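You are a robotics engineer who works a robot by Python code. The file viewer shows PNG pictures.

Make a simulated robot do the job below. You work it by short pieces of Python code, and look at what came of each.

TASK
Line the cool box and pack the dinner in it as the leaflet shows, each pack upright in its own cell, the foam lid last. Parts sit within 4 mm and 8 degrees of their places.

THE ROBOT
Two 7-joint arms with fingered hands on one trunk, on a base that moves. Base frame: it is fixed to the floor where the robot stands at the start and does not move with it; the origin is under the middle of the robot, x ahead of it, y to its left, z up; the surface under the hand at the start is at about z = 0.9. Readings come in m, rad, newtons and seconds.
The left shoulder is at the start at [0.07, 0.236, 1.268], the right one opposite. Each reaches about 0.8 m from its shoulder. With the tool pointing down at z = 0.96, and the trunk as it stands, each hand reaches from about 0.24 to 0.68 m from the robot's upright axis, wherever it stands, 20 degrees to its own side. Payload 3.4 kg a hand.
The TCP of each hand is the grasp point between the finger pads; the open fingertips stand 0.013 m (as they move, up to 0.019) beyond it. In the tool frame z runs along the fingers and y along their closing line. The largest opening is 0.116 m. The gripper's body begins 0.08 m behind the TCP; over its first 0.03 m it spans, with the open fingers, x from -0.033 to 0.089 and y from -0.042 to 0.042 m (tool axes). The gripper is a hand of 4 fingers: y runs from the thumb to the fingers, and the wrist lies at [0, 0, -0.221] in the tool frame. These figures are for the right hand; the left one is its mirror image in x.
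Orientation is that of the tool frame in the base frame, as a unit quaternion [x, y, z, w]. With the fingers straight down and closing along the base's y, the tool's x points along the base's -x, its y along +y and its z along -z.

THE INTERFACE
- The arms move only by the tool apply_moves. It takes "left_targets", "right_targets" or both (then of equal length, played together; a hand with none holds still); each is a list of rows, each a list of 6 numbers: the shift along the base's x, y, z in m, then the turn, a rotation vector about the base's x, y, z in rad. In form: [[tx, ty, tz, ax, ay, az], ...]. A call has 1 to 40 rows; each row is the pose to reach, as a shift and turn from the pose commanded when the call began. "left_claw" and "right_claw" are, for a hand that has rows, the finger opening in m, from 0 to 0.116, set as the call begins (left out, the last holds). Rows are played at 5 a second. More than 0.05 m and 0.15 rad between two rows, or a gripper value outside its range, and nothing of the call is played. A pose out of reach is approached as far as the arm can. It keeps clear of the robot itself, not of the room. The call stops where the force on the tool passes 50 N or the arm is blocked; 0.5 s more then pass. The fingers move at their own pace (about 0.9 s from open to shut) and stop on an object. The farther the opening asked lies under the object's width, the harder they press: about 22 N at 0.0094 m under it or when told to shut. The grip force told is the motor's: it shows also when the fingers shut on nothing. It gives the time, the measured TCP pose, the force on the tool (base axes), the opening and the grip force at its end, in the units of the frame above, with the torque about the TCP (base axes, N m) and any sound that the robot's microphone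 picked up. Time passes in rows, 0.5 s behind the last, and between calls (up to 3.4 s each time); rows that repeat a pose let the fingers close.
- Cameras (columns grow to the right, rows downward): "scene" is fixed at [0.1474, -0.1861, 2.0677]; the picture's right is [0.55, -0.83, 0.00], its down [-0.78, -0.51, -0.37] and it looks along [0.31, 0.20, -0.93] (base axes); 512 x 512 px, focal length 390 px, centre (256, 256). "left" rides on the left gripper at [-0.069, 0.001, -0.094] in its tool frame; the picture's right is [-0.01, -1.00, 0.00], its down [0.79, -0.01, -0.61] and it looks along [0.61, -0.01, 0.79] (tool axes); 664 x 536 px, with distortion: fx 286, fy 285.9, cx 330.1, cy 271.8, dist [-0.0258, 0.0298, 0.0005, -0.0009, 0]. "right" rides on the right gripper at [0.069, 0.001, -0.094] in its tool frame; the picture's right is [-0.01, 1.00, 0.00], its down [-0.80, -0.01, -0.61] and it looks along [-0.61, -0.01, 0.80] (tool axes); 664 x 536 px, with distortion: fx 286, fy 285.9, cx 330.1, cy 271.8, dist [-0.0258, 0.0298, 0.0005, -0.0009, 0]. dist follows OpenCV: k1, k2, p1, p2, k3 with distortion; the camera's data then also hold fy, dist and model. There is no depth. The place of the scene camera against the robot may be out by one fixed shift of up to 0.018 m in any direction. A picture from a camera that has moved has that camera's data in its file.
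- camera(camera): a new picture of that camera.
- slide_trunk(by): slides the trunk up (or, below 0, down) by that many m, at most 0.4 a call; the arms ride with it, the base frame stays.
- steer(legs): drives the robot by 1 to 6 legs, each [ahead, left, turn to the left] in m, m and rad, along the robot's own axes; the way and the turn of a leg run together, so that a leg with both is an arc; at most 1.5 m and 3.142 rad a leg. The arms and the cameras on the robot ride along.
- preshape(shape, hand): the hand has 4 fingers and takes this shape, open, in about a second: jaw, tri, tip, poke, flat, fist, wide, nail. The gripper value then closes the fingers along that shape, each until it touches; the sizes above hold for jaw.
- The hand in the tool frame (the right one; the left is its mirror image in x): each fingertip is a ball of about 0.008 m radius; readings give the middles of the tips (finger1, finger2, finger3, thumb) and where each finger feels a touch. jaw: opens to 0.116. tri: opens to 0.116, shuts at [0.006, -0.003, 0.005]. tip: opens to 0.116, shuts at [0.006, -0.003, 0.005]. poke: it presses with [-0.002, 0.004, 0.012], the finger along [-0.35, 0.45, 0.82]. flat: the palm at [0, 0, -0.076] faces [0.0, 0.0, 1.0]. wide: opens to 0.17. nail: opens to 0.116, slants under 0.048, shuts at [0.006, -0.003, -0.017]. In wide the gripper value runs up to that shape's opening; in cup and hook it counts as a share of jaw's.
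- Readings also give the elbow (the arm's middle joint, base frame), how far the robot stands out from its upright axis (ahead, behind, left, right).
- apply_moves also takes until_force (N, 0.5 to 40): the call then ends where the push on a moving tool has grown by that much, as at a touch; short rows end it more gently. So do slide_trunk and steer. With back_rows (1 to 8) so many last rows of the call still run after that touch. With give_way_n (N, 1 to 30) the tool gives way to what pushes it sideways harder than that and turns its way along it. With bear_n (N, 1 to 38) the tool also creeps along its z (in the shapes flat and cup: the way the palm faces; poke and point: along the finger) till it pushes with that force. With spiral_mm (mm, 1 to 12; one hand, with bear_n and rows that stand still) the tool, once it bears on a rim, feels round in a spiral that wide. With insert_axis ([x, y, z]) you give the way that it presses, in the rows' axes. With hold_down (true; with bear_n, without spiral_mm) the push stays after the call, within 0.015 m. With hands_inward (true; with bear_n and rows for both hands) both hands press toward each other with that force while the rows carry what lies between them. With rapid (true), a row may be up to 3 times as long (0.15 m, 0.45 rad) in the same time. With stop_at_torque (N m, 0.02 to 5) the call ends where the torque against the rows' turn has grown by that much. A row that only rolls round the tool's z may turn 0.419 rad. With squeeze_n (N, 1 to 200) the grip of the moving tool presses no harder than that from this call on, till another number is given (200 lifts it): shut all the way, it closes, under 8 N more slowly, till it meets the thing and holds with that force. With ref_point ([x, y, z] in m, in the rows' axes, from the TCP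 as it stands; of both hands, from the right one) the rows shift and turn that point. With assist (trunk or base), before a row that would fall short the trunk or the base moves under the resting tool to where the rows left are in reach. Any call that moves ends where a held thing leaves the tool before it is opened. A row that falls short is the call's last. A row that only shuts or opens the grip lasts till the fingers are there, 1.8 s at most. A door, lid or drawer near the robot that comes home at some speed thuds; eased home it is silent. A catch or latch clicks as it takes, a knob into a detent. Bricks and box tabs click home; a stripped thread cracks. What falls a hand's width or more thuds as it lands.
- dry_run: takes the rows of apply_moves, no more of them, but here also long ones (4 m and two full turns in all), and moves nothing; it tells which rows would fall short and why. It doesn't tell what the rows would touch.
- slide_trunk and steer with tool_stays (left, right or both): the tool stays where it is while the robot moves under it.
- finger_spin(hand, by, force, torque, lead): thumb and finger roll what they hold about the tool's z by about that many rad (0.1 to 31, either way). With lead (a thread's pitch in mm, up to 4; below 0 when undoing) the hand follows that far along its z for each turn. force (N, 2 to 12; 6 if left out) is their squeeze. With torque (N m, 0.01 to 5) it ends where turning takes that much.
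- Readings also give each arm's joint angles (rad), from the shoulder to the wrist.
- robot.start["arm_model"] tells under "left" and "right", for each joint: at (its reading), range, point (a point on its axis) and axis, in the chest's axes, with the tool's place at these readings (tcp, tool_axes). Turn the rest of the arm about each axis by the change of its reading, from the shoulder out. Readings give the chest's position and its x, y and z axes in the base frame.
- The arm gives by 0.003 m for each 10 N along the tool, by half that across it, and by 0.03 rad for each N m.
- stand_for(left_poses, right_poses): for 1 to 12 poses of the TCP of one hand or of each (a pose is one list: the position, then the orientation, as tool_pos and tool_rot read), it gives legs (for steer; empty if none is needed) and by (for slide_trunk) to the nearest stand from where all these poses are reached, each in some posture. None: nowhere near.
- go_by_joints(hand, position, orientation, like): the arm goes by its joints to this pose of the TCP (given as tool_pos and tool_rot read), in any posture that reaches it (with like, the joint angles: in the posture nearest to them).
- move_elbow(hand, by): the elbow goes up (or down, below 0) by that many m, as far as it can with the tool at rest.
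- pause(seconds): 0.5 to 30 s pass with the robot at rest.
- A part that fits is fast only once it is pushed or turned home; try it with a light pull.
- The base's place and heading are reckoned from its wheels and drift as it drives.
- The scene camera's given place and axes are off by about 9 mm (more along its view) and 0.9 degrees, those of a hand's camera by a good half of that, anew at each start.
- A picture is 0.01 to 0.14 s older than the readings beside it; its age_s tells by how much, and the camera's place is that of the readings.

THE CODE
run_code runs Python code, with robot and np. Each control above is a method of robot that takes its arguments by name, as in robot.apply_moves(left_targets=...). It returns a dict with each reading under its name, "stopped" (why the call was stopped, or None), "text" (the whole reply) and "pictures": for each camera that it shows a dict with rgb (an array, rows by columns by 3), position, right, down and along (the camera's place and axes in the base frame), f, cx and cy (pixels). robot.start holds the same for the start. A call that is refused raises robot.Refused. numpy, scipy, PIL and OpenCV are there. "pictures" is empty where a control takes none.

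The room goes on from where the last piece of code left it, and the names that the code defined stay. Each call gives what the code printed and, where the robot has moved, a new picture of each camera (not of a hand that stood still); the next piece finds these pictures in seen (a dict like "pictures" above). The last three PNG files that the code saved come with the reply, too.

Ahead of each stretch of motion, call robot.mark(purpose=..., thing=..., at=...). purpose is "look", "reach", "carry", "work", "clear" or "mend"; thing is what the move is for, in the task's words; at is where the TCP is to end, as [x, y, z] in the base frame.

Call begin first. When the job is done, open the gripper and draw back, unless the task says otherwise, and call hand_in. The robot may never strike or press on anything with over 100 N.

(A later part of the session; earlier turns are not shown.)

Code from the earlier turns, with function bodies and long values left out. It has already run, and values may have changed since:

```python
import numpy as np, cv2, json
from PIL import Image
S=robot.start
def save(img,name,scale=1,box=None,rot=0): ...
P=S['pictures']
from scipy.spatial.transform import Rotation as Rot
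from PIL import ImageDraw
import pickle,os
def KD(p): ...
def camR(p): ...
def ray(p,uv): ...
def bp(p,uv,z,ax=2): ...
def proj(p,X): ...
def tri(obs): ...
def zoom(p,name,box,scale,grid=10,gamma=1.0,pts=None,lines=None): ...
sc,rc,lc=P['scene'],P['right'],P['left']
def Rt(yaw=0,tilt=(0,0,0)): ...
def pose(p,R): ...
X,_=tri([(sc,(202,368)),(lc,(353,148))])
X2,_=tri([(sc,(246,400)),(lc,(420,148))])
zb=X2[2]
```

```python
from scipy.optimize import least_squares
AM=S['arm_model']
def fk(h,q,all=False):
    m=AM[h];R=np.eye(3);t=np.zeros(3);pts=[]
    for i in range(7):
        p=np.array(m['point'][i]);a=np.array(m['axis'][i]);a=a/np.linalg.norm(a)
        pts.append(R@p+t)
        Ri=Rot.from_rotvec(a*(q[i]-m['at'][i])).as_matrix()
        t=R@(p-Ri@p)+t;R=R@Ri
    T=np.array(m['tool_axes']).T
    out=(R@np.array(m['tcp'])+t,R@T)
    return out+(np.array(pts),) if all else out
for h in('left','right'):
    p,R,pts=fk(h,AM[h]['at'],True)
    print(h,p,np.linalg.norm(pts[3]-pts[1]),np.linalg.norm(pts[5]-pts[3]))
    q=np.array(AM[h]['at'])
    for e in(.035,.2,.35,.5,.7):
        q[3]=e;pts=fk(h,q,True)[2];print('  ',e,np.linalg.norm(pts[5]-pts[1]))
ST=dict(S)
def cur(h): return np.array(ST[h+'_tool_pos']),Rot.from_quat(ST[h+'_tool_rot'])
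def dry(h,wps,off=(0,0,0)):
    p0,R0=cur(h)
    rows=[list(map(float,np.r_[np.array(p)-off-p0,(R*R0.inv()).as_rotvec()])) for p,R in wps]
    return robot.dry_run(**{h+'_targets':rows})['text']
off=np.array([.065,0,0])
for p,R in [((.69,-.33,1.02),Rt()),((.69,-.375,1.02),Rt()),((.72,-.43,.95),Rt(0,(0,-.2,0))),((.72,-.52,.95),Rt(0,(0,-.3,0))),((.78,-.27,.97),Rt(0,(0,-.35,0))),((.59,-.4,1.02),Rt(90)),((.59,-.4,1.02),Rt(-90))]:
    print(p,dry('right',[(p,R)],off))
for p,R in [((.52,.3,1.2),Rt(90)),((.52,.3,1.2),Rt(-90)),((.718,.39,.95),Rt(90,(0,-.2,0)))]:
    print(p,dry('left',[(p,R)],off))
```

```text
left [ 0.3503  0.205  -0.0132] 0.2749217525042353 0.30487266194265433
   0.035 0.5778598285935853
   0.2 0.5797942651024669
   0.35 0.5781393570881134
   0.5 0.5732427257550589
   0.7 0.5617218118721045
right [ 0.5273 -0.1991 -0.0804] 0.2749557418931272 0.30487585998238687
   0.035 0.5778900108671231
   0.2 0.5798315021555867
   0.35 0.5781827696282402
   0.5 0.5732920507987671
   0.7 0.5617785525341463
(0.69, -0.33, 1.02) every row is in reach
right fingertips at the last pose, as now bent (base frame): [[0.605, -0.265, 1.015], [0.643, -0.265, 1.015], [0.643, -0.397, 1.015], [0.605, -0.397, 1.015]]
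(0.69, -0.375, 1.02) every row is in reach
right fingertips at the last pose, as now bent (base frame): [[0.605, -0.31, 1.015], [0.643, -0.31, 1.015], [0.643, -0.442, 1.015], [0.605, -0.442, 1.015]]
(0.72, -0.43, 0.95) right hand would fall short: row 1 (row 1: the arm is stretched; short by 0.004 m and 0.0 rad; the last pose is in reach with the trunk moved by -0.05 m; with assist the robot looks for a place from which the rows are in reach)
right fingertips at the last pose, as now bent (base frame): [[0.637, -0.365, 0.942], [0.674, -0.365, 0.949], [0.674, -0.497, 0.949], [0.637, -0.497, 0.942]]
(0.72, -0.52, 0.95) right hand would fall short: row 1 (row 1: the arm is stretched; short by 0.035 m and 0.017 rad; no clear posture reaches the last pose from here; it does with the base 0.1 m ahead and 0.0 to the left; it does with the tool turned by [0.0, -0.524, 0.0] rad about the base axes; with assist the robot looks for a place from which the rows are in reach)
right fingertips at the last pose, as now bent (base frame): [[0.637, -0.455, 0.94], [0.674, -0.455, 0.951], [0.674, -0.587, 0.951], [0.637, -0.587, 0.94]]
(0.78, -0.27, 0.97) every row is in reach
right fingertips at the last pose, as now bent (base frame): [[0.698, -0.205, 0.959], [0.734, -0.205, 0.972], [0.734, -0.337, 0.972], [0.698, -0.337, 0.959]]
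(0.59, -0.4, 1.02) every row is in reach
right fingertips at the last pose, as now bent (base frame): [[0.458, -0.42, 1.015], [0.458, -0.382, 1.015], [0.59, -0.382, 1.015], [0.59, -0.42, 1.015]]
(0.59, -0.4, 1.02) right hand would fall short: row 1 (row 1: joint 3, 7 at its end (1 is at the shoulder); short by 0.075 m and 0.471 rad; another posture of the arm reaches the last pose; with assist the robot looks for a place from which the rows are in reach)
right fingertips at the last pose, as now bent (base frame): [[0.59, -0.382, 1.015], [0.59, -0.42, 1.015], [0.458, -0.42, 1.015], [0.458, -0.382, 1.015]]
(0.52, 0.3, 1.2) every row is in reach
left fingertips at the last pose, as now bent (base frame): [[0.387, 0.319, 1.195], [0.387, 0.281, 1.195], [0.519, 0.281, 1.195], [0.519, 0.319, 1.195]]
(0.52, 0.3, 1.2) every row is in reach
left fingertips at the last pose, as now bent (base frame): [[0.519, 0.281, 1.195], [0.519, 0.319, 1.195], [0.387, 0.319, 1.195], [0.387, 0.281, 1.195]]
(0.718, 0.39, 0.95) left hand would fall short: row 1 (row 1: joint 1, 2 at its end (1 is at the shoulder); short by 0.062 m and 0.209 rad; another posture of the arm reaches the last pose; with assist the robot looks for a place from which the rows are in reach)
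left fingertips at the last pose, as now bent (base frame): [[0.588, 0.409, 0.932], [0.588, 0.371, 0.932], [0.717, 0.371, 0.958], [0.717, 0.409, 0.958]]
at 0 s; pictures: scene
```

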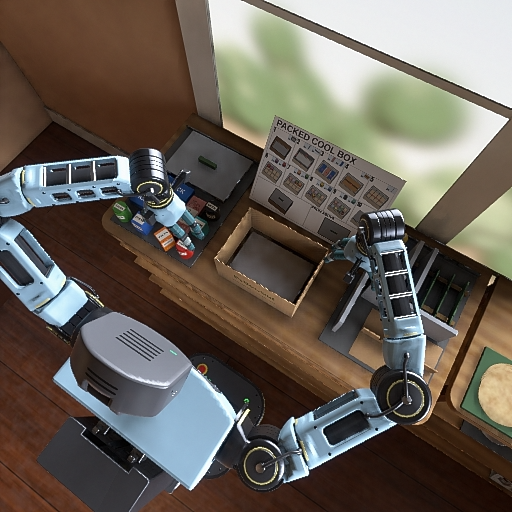

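```python
def tiles(name,items,scale,gamma=1.0,grid=10,cols=2):
    ims=[]
    for it in items:
        p,box=it[0],it[1]
        zoom(p,'/tmp/_t.png',box,scale,grid=grid,gamma=gamma,pts=it[2] if len(it)>2 else None,lines=it[3] if len(it)>3 else None)
        ims.append(Image.open('/tmp/_t.png').copy())
    w=max(i.width for i in ims);h=max(i.height for i in ims)
    out=Image.new('RGB',(w*cols,h*(-(-len(ims)//cols))))
    for k,i in enumerate(ims): out.paste(i,((k%cols)*w,(k//cols)*h))
    out.save(name)
def tips_world(st,h):
    return np.array(st[h+'_tool_pos'])+Rot.from_quat(st[h+'_tool_rot']).apply(st[h+'_fingertips'])
for h,p,n in(('right',rc,'a.png'),('left',lc,'b.png')):
    uv=proj(p,tips_world(S,h));print(h,uv)
tiles('a.png',[(rc,(110,180,230,340),proj(rc,tips_world(S,'right'))),(rc,(425,180,545,340),proj(rc,tips_world(S,'right')))],5,gamma=.8)
tiles('b.png',[(lc,(90,170,210,330),proj(lc,tips_world(S,'left'))),(lc,(475,170,595,330),proj(lc,tips_world(S,'left')))],5,gamma=.8)
```

```text
right [[500.745  218.7698]
 [471.2936 292.9664]
 [185.2392 295.2178]
 [153.7764 220.0961]]
left [[156.1396 216.1752]
 [186.8668 293.5715]
 [475.2038 293.0756]
 [506.3175 220.2319]]
at 0 s; pictures: a.png, _t.png, b.png
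```

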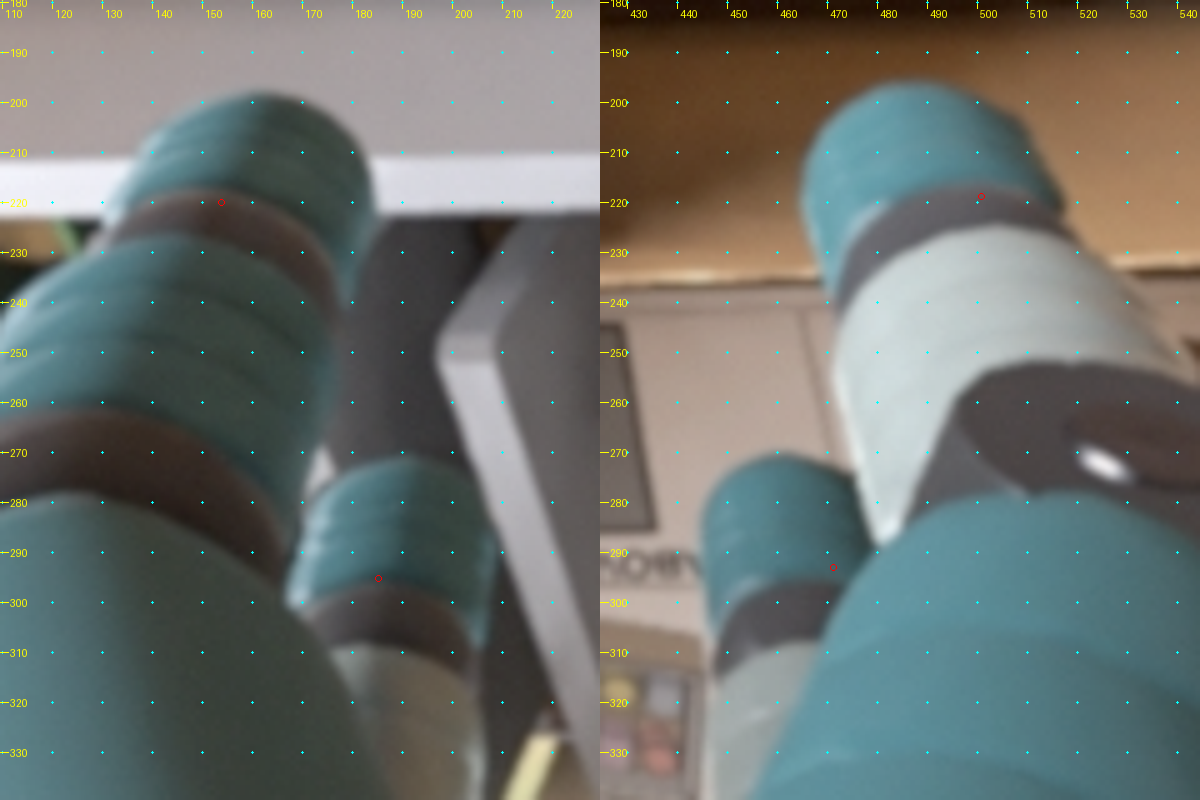

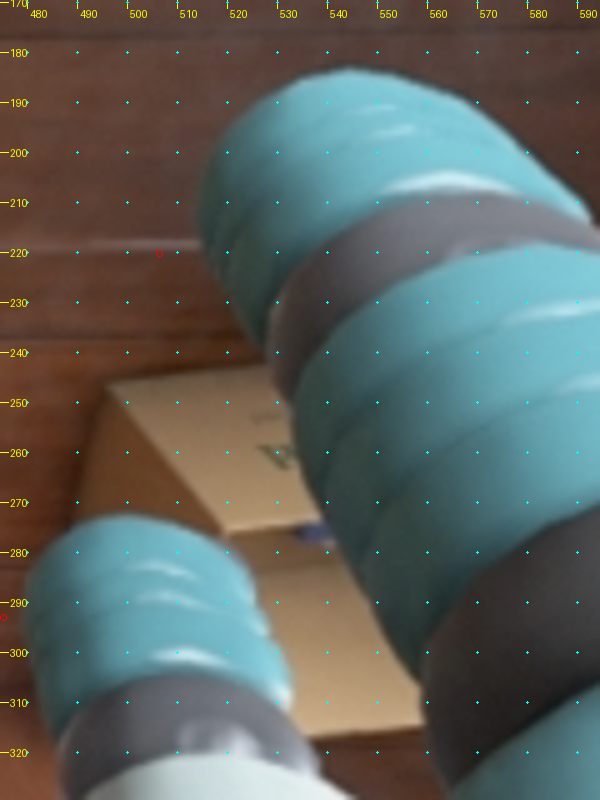

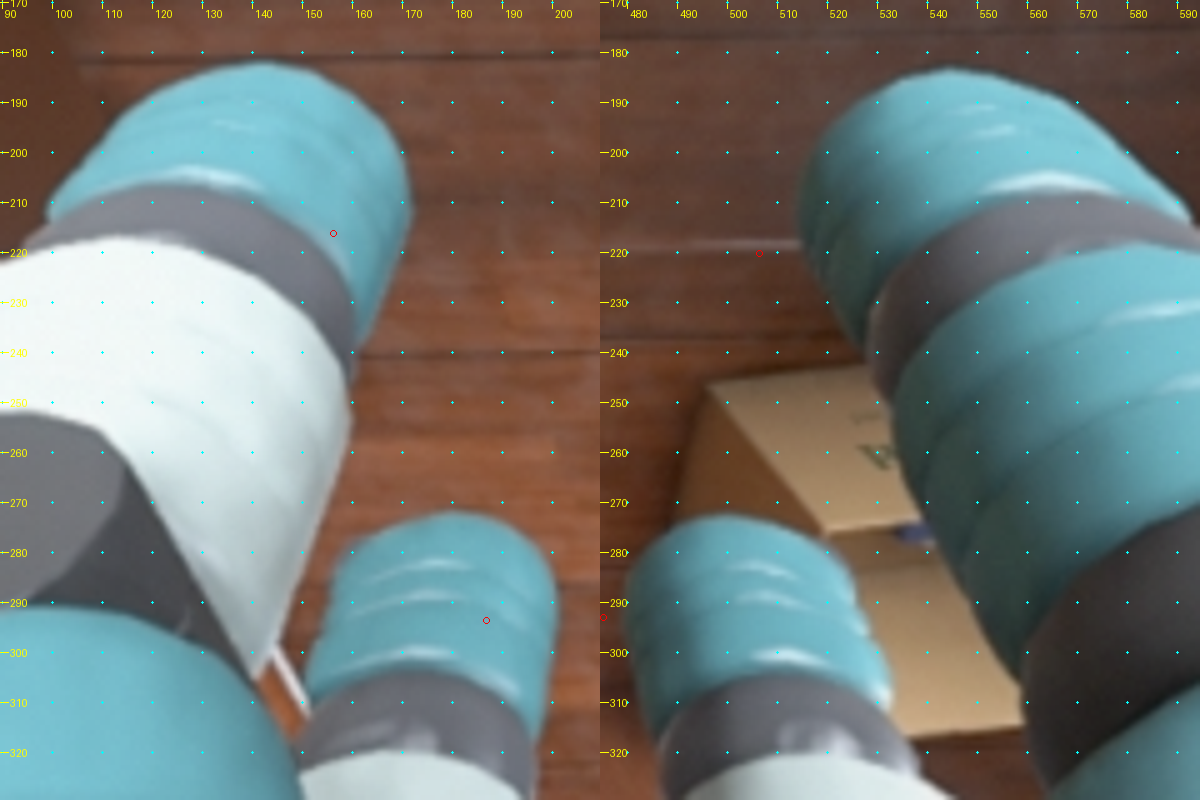

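```python
os.makedirs('/tmp/w',exist_ok=True)
def tiles(name,items,scale,gamma=1.0,grid=10,cols=2):
    ims=[]
    for it in items:
        ims.append(zoomim(it[0],it[1],scale,grid,gamma,it[2] if len(it)>2 else None,it[3] if len(it)>3 else None))
    w=max(i.width for i in ims);h=max(i.height for i in ims)
    out=Image.new('RGB',(w*cols,h*(-(-len(ims)//cols))))
    for k,i in enumerate(ims): out.paste(i,((k%cols)*w,(k//cols)*h))
    out.save(name)
def zoomim(p,box,scale,grid=10,gamma=1.0,pts=None,lines=None):
    img=p['rgb'] if isinstance(p,dict) else p
    box=tuple(int(b) for b in box)
    a=(255*(np.asarray(img)/255.)**gamma).astype(np.uint8)
    im=Image.fromarray(a).crop(box)
    im=im.resize((int(im.width*scale),int(im.height*scale)),Image.BICUBIC)
    d=ImageDraw.Draw(im)
    f=lambda u,v:((u+.5-box[0])*scale,(v+.5-box[1])*scale)
    if grid:
        for u in range(-(-box[0]//grid)*grid,box[2],grid):
            x,_=f(u,0); d.line([(x,0),(x,8)],fill=(255,255,0)); d.text((x+2,8),str(u),fill=(255,255,0))
            for v in range(-(-box[1]//grid)*grid,box[3],grid):
                x,y=f(u,v); d.point([(x,y),(x+1,y),(x-1,y),(x,y+1),(x,y-1)],fill=(0,255,255))
        for v in range(-(-box[1]//grid)*grid,box[3],grid):
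            _,y=f(0,v); d.line([(0,y),(8,y)],fill=(255,255,0)); d.text((10,y-5),str(v),fill=(255,255,0))
    if lines is not None:
        for L in lines:
            if len(L)>1: d.line([f(*q) for q in L],fill=(255,0,255),width=1)
    if pts is not None:
        for u,v in pts:
            x,y=f(u,v); d.ellipse([x-2,y-2,x+2,y+2],outline=(255,0,0))
    return im
def zoom(p,name,box=None,scale=2,grid=20,gamma=1.0,pts=None,lines=None):
    if box is None: box=(0,0,p['rgb'].shape[1],p['rgb'].shape[0])
    zoomim(p,box,scale,grid,gamma,pts,lines).save(name)
# nominal mounts
NOM={}
for h in('left','right'):
    p=P[h];Rt0=Rot.from_quat(S[h+'_tool_rot']).as_matrix()
    NOM[h]=(Rt0.T@(p['position']-np.array(S[h+'_tool_pos'])),Rt0.T@camR(p));print(h,NOM[h])
CAL={'left':np.zeros(6),'right':np.zeros(6),'scene':np.zeros(6)}
def fix(p,cal=None):
    # p raw picture with 'cam'; correction in the camera's own axes
    c=(cal or CAL)[p['cam']];R=camR(p);q=dict(p)
    q['position']=np.array(p['position'])+R@c[:3];R2=R@Rot.from_rotvec(c[3:]).as_matrix()
    q['right'],q['down'],q['along']=R2.T
    return q
V={}
def keep(name,p,cam,st):
    p=dict(p);p['cam']=cam;p['st']={k:v for k,v in st.items() if k not in('pictures','text','arm_model')};V[name]=p;return p
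for c in P: keep(c[0]+'0',P[c],c,S)
TIP={'r0':{3:[(162,198),(150,201),(175,202),(182,211),(184.5,220)],2:[(191,271),(181,273),(201,274),(207,282),(208.5,289)],0:[(487,195.7),(497,198),(475,199),(467,208),(464.7,218)],1:[(461,270.3),(470,272),(451,273.5),(445.5,280),(444.3,287)]},
'l0':{0:[(142,182),(128,185),(157,186),(168,197),(171.7,211)],1:[(180,272),(168,274),(191,275),(199,283),(201,291)],3:[(545,183.3),(558,185.5),(530,187),(518,198),(514,211)],2:[(499,272.5),(511,275),(488,275.5),(481,283),(479.5,291)]}}
def tipres(cal,r):
    out=[]
    for n,d in TIP.items():
        p=fix(V[n],cal);h=p['cam'];st=p['st']
        T=np.array(st[h+'_fingertips']);T[:,0]=np.sign(T[:,0])*.019;T[:,1]=np.sign(T[:,1])*np.abs(T[:,1]).mean();T[:,2]=T[:,2].mean()
        W=np.array(st[h+'_tool_pos'])+Rot.from_quat(st[h+'_tool_rot']).apply(T)
        for i,uv in d.items():
            out+=list(np.linalg.norm(np.cross(ray(p,uv),W[i]-p['position']),axis=1)-r)
    return np.array(out)
def f(x):
    cal={'left':x[:6],'right':x[6:12]}
    return np.r_[tipres(cal,x[12])/.0003,x[3:6]/.006,x[9:12]/.006,x[:3]/.01,x[6:9]/.01]
s=least_squares(f,np.r_[np.zeros(12),.008],x_scale=.001);print(s.x,np.std(s.fun[:40])*.3)
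CAL['left']=s.x[:6];CAL['right']=s.x[6:12]
```

```text
left (array([-0.0682,  0.001 , -0.0927]), array([[-0.0051,  0.7941,  0.6078],
       [-1.    , -0.0032, -0.0042],
       [-0.0014, -0.6078,  0.7941]]))
right (array([ 0.0685,  0.0017, -0.0933]), array([[-0.0075, -0.7958, -0.6055],
       [ 1.    , -0.0075, -0.0026],
       [-0.0024, -0.6055,  0.7959]]))
[-0.0041  0.0012  0.0124 -0.0064  0.0001  0.001   0.0015  0.0026 -0.0085 -0.0025 -0.0044 -0.003   0.0076] 0.24548035759770653
at 0 s; pictures: none, as the robot has not moved
```

```python
from scipy.spatial.transform import Slerp
HIST=[]
def upd(r,show=True):
    for k,v in r.items():
        if k not in('pictures',): ST[k]=v
    HIST.append({k:v for k,v in r.items() if k!='pictures'})
    if show:
        s='t=%.1f stopped=%s'%(r.get('clock',-1),r.get('stopped'))
        for h in('left','right'):
            if h+'_tool_pos' in r:
                R=Rot.from_quat(r[h+'_tool_rot'])*Rt().inv()
                s+='\n %s pos %s ypr %s F %s M %s open %.4f grip %.1f'%(h[0],np.array(r[h+'_tool_pos']),np.round(R.as_euler('ZYX',degrees=True),1),r[h+'_ft_force'],r[h+'_moment'],r[h+'_opening'],r[h+'_grip_force'])
        for l in r['text'].split('\n'):
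            if any(w in l.lower() for w in('touch','sound','short','stop','mean','heard','left the')): s+='\n  > '+l
        print(s)
    return r
def snap(tag,cams=('scene','left','right')):
    for c in cams:
        r=robot.camera(camera=c);upd(r,False);keep(c[0]+tag,r['pictures'][c],c,ST)
robot.mark(purpose='reach',thing='long foam wall',at=[0.593,-0.198,1.185])
r=upd(robot.steer(legs=[[0.06,0,0]]));print(r['text'])
snap('1')
print(robot.camera(camera='right')['text'])
for c in 'lr':
    p=V[c+'1'];h=p['cam'];R=Rot.from_quat(ST[h+'_tool_rot']).as_matrix();print(ST[h+'_tool_pos'],ST[h+'_tool_rot'],R.T@(p['position']-ST[h+'_tool_pos']),p['position'],p['along'])
```

```text
t=1.8 stopped=None
 l pos [0.4155 0.2055 1.2537] ypr [0.1 0.  0. ] F [-0.1, 0.3, 0.4] M [0.0, -0.01, -0.01] open 0.1159 grip 0.0
 r pos [ 0.5927 -0.1988  1.1881] ypr [0. 0. 0.] F [1.0, -1.0, 0.7] M [-0.01, 0.02, -0.01] open 0.1159 grip 0.0
clock: 1.8
left_tool_pos: [0.4155, 0.2055, 1.2537]
left_tool_rot: [-0.001, 1.0, 0.0, 0.0]
left_ft_force: [-0.1, 0.3, 0.4]
left_moment: [0.0, -0.01, -0.01]
left_opening: 0.1159
left_grip_force: 0.0
left_shape: jaw
left_fingertips: [[-0.0194, 0.066, 0.0052], [0.0193, 0.0659, 0.0049], [0.0186, -0.0663, 0.005], [-0.0187, -0.0662, 0.0045]]
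left_joint angles: [-0.171, 2.382, 0.679, 2.039, -0.689, 1.508, -0.77]
left_elbow: [0.192, 0.4083, 1.4728]
right_tool_pos: [0.5927, -0.1988, 1.1881]
right_tool_rot: [0.0, 1.0, 0.0, 0.0]
right_ft_force: [1.0, -1.0, 0.7]
right_moment: [-0.01, 0.02, -0.01]
right_opening: 0.1159
right_grip_force: 0.0
right_shape: jaw
right_fingertips: [[0.0186, 0.0666, 0.0049], [-0.0186, 0.066, 0.0044], [-0.0194, -0.0657, 0.0052], [0.0188, -0.0659, 0.0056]]
right_joint angles: [1.822, 0.651, -1.504, 1.379, -1.412, 1.82, 2.325]
right_elbow: [0.356, -0.3773, 1.3267]
trunk travel left (down, up): [-0.775, 0.165]
robot x, y, heading: [0.0592, 0.0038, -0.005]
stands out: [0.581, 0.263, 0.487, 0.446]
chest position: [0.063, -0.0008, 1.2688]
chest axes: [[1.0, 0.0005, -0.0007], [-0.0005, 1.0, -0.0001], [0.0007, 0.0001, 1.0]]
taken
[0.4155, 0.2055, 1.2537] [-0.001, 1.0, 0.0, 0.0] [-0.0685  0.0008 -0.0942] [0.484  0.2064 1.3479] [-0.6056 -0.007  -0.7957]
[0.5927, -0.1988, 1.1881] [0.0, 1.0, 0.0, 0.0] [ 0.0689  0.0019 -0.0919] [ 0.5238 -0.1969  1.28  ] [ 0.6073 -0.0063 -0.7944]
at 2 s; pictures: scene, right, left
```

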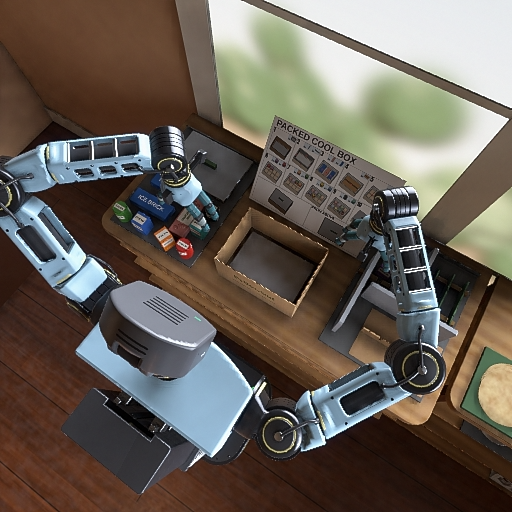

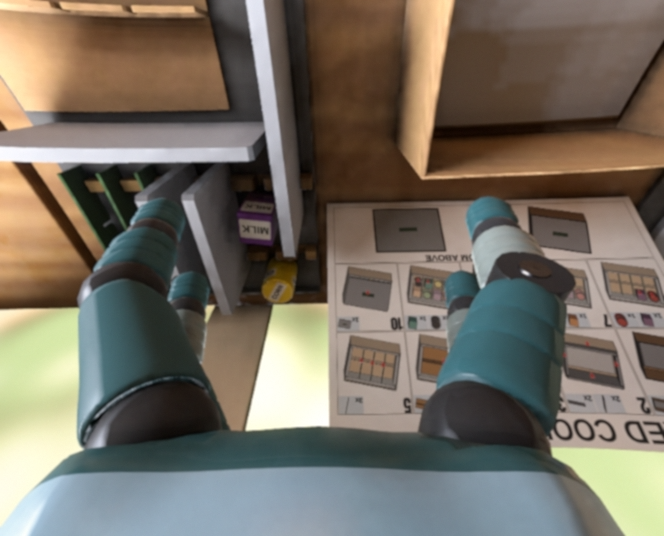

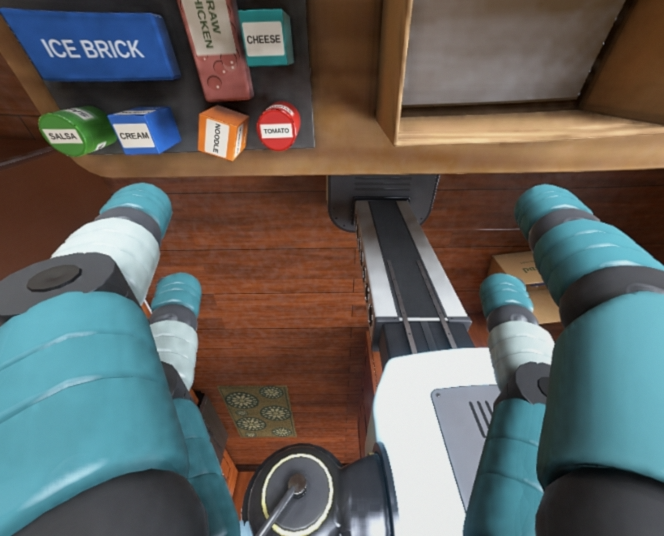

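```python
def chest():
    return np.array(ST['chest position']),np.array(ST['chest axes']).T
def ik(h,p,R,q0,w=0.02):
    c,A=chest();pt=A.T@(np.array(p)-c);Rg=A.T@R.as_matrix()
    lo,hi=np.array(AM[h]['range']).T
    def f(q):
        a,B=fk(h,q);return np.r_[(a-pt)*100,Rot.from_matrix(B@Rg.T).as_rotvec()*20,w*(q-q0)]
    s=least_squares(f,np.clip(q0,lo+.01,hi-.01),bounds=(lo,hi))
    return s.x,np.linalg.norm(s.fun[:3])/100,c+A@fk(h,s.x,True)[2][3]
q,e,el=ik('left',(0.52,0.27,1.20),Rt(90),np.array([1.6,1.0,-1.5,1.6,-1.4,1.7,0.7]));print(q,e,el)
qL=q
q0=np.array(ST['left_joint angles']);c,A=chest()
for t in np.linspace(0,1,9):
    a,B,pts=fk('left',q0+t*(q-q0),True);print(round(t,2),c+a,B[:,2],c+pts[3])
```

```text
[ 1.8136  0.9912 -1.4103  1.7205 -1.3744  1.9086  0.7733] 4.480670553228055e-08 [0.2967 0.4486 1.3156]
0.0 [0.4127 0.2041 1.256 ] [ 0.004 -0.002 -1.   ] [0.187  0.4104 1.4731]
0.12 [0.4245 0.281  1.2784] [ 0.1024 -0.0773 -0.9917] [0.1422 0.448  1.4427]
0.25 [0.4242 0.3401 1.2765] [ 0.1616 -0.1726 -0.9717] [0.1159 0.4778 1.3978]
0.38 [0.4266 0.3724 1.2553] [ 0.1793 -0.275  -0.9446] [0.1127 0.4981 1.3478]
0.5 [0.4386 0.3761 1.2267] [ 0.1544 -0.3598 -0.9202] [0.1323 0.508  1.3034]
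0.62 [0.4587 0.3563 1.2026] [ 0.0954 -0.3961 -0.9132] [0.1696 0.5072 1.274 ]
0.75 [0.4812 0.3237 1.1892] [ 0.027  -0.3555 -0.9343] [0.2161 0.4962 1.2658]
0.88 [0.5019 0.291  1.1882] [-0.0144 -0.222  -0.9749] [0.2618 0.4761 1.2806]
1.0 [0.5202 0.2698 1.2003] [ 0.0007  0.0001 -1.    ] [0.2969 0.4485 1.3158]
at 2 s; pictures: none, as the robot has not moved
```

```python
robot.mark(purpose='look',thing='cool box',at=[0.52,0.27,1.20])
r=upd(robot.go_by_joints(hand='left',position=[0.52,0.27,1.20],orientation=[float(x) for x in Rt(90).as_quat()],like=[float(x) for x in qL]))
snap('2')
print(ST['left_joint angles'])
```

```text
t=5.8 stopped=None
 l pos [0.5195 0.2713 1.2003] ypr [89.8  0.1  0.1] F [0.2, 0.0, 0.1] M [0.01, 0.01, -0.04] open 0.1159 grip 0.1
 r pos [ 0.5947 -0.1985  1.1854] ypr [0.  0.1 0. ] F [-0.4, 0.4, -0.5] M [0.03, -0.01, 0.01] open 0.1159 grip 0.1
[1.824, 0.998, -1.407, 1.738, -1.363, 1.916, 0.784]
at 6 s; pictures: scene, left
```

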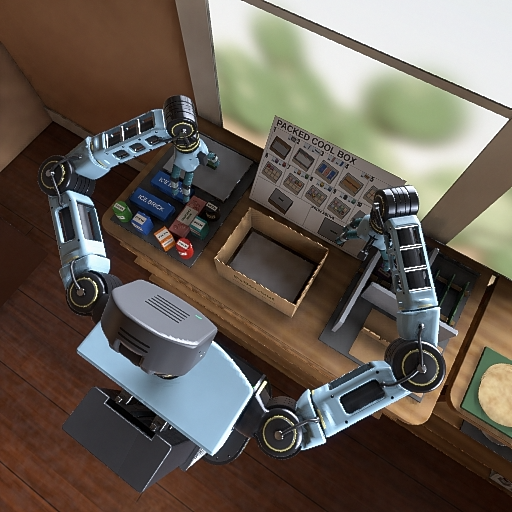

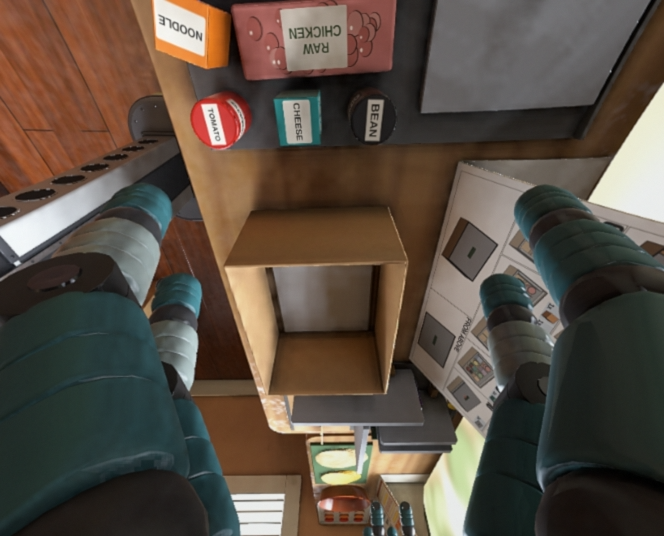

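```python
zoom(V['l2'],'a.png',(210,195,430,460),4.5,10,.7)
zoom(V['l1'],'b.png',(290,0,664,180),3.4,10,.7)
zoom(V['r1'],'c.png',(380,0,664,200),4.5,10,.7)
```

```text
at 6 s; pictures: a.png, b.png, c.png
```

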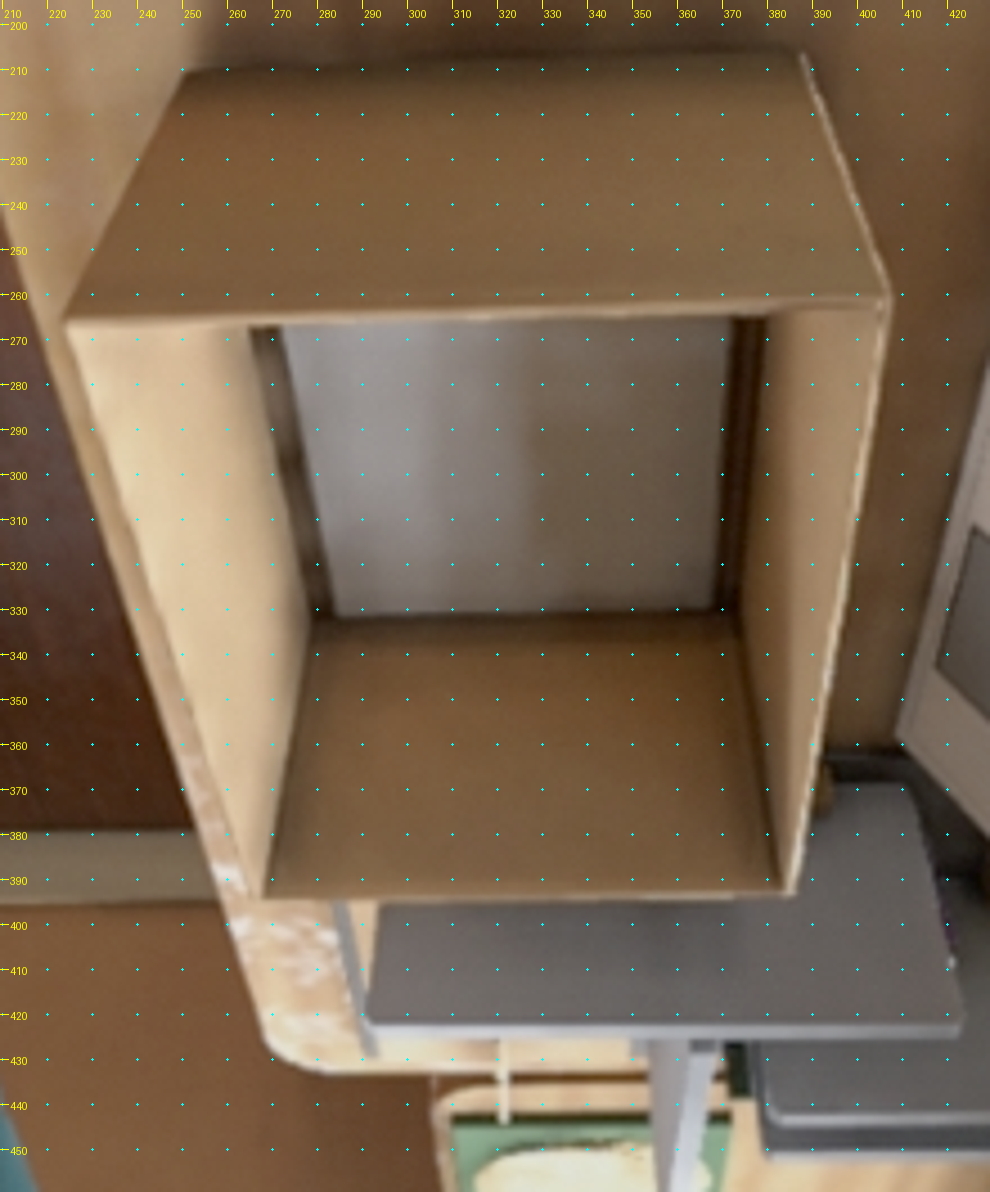

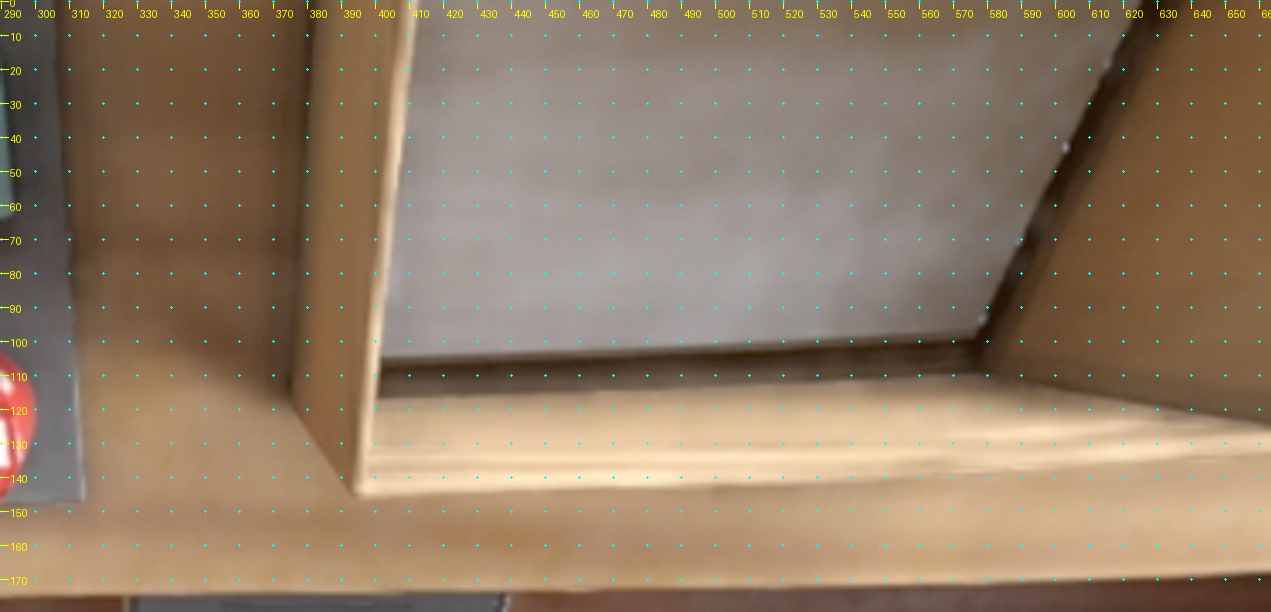

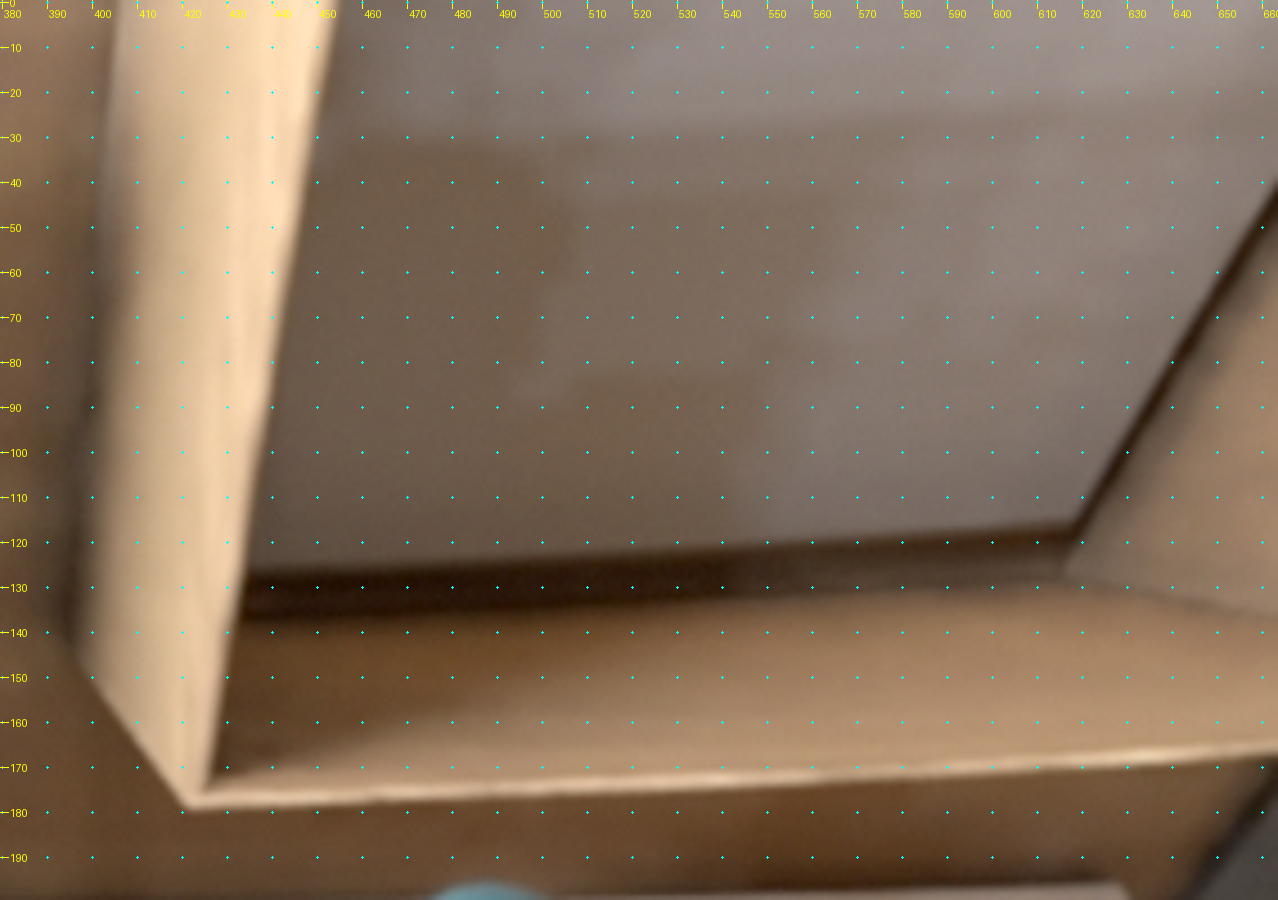

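```python
zoom(V['r1'],'a.png',(0,0,340,330),3.6,10,.7)
zoom(V['s2'],'b.png',(205,195,340,325),8,10,.7)
zoom(V['l2'],'c.png',(140,0,664,170),2.5,20,.7)
```

```text
at 6 s; pictures: a.png, b.png, c.png
```

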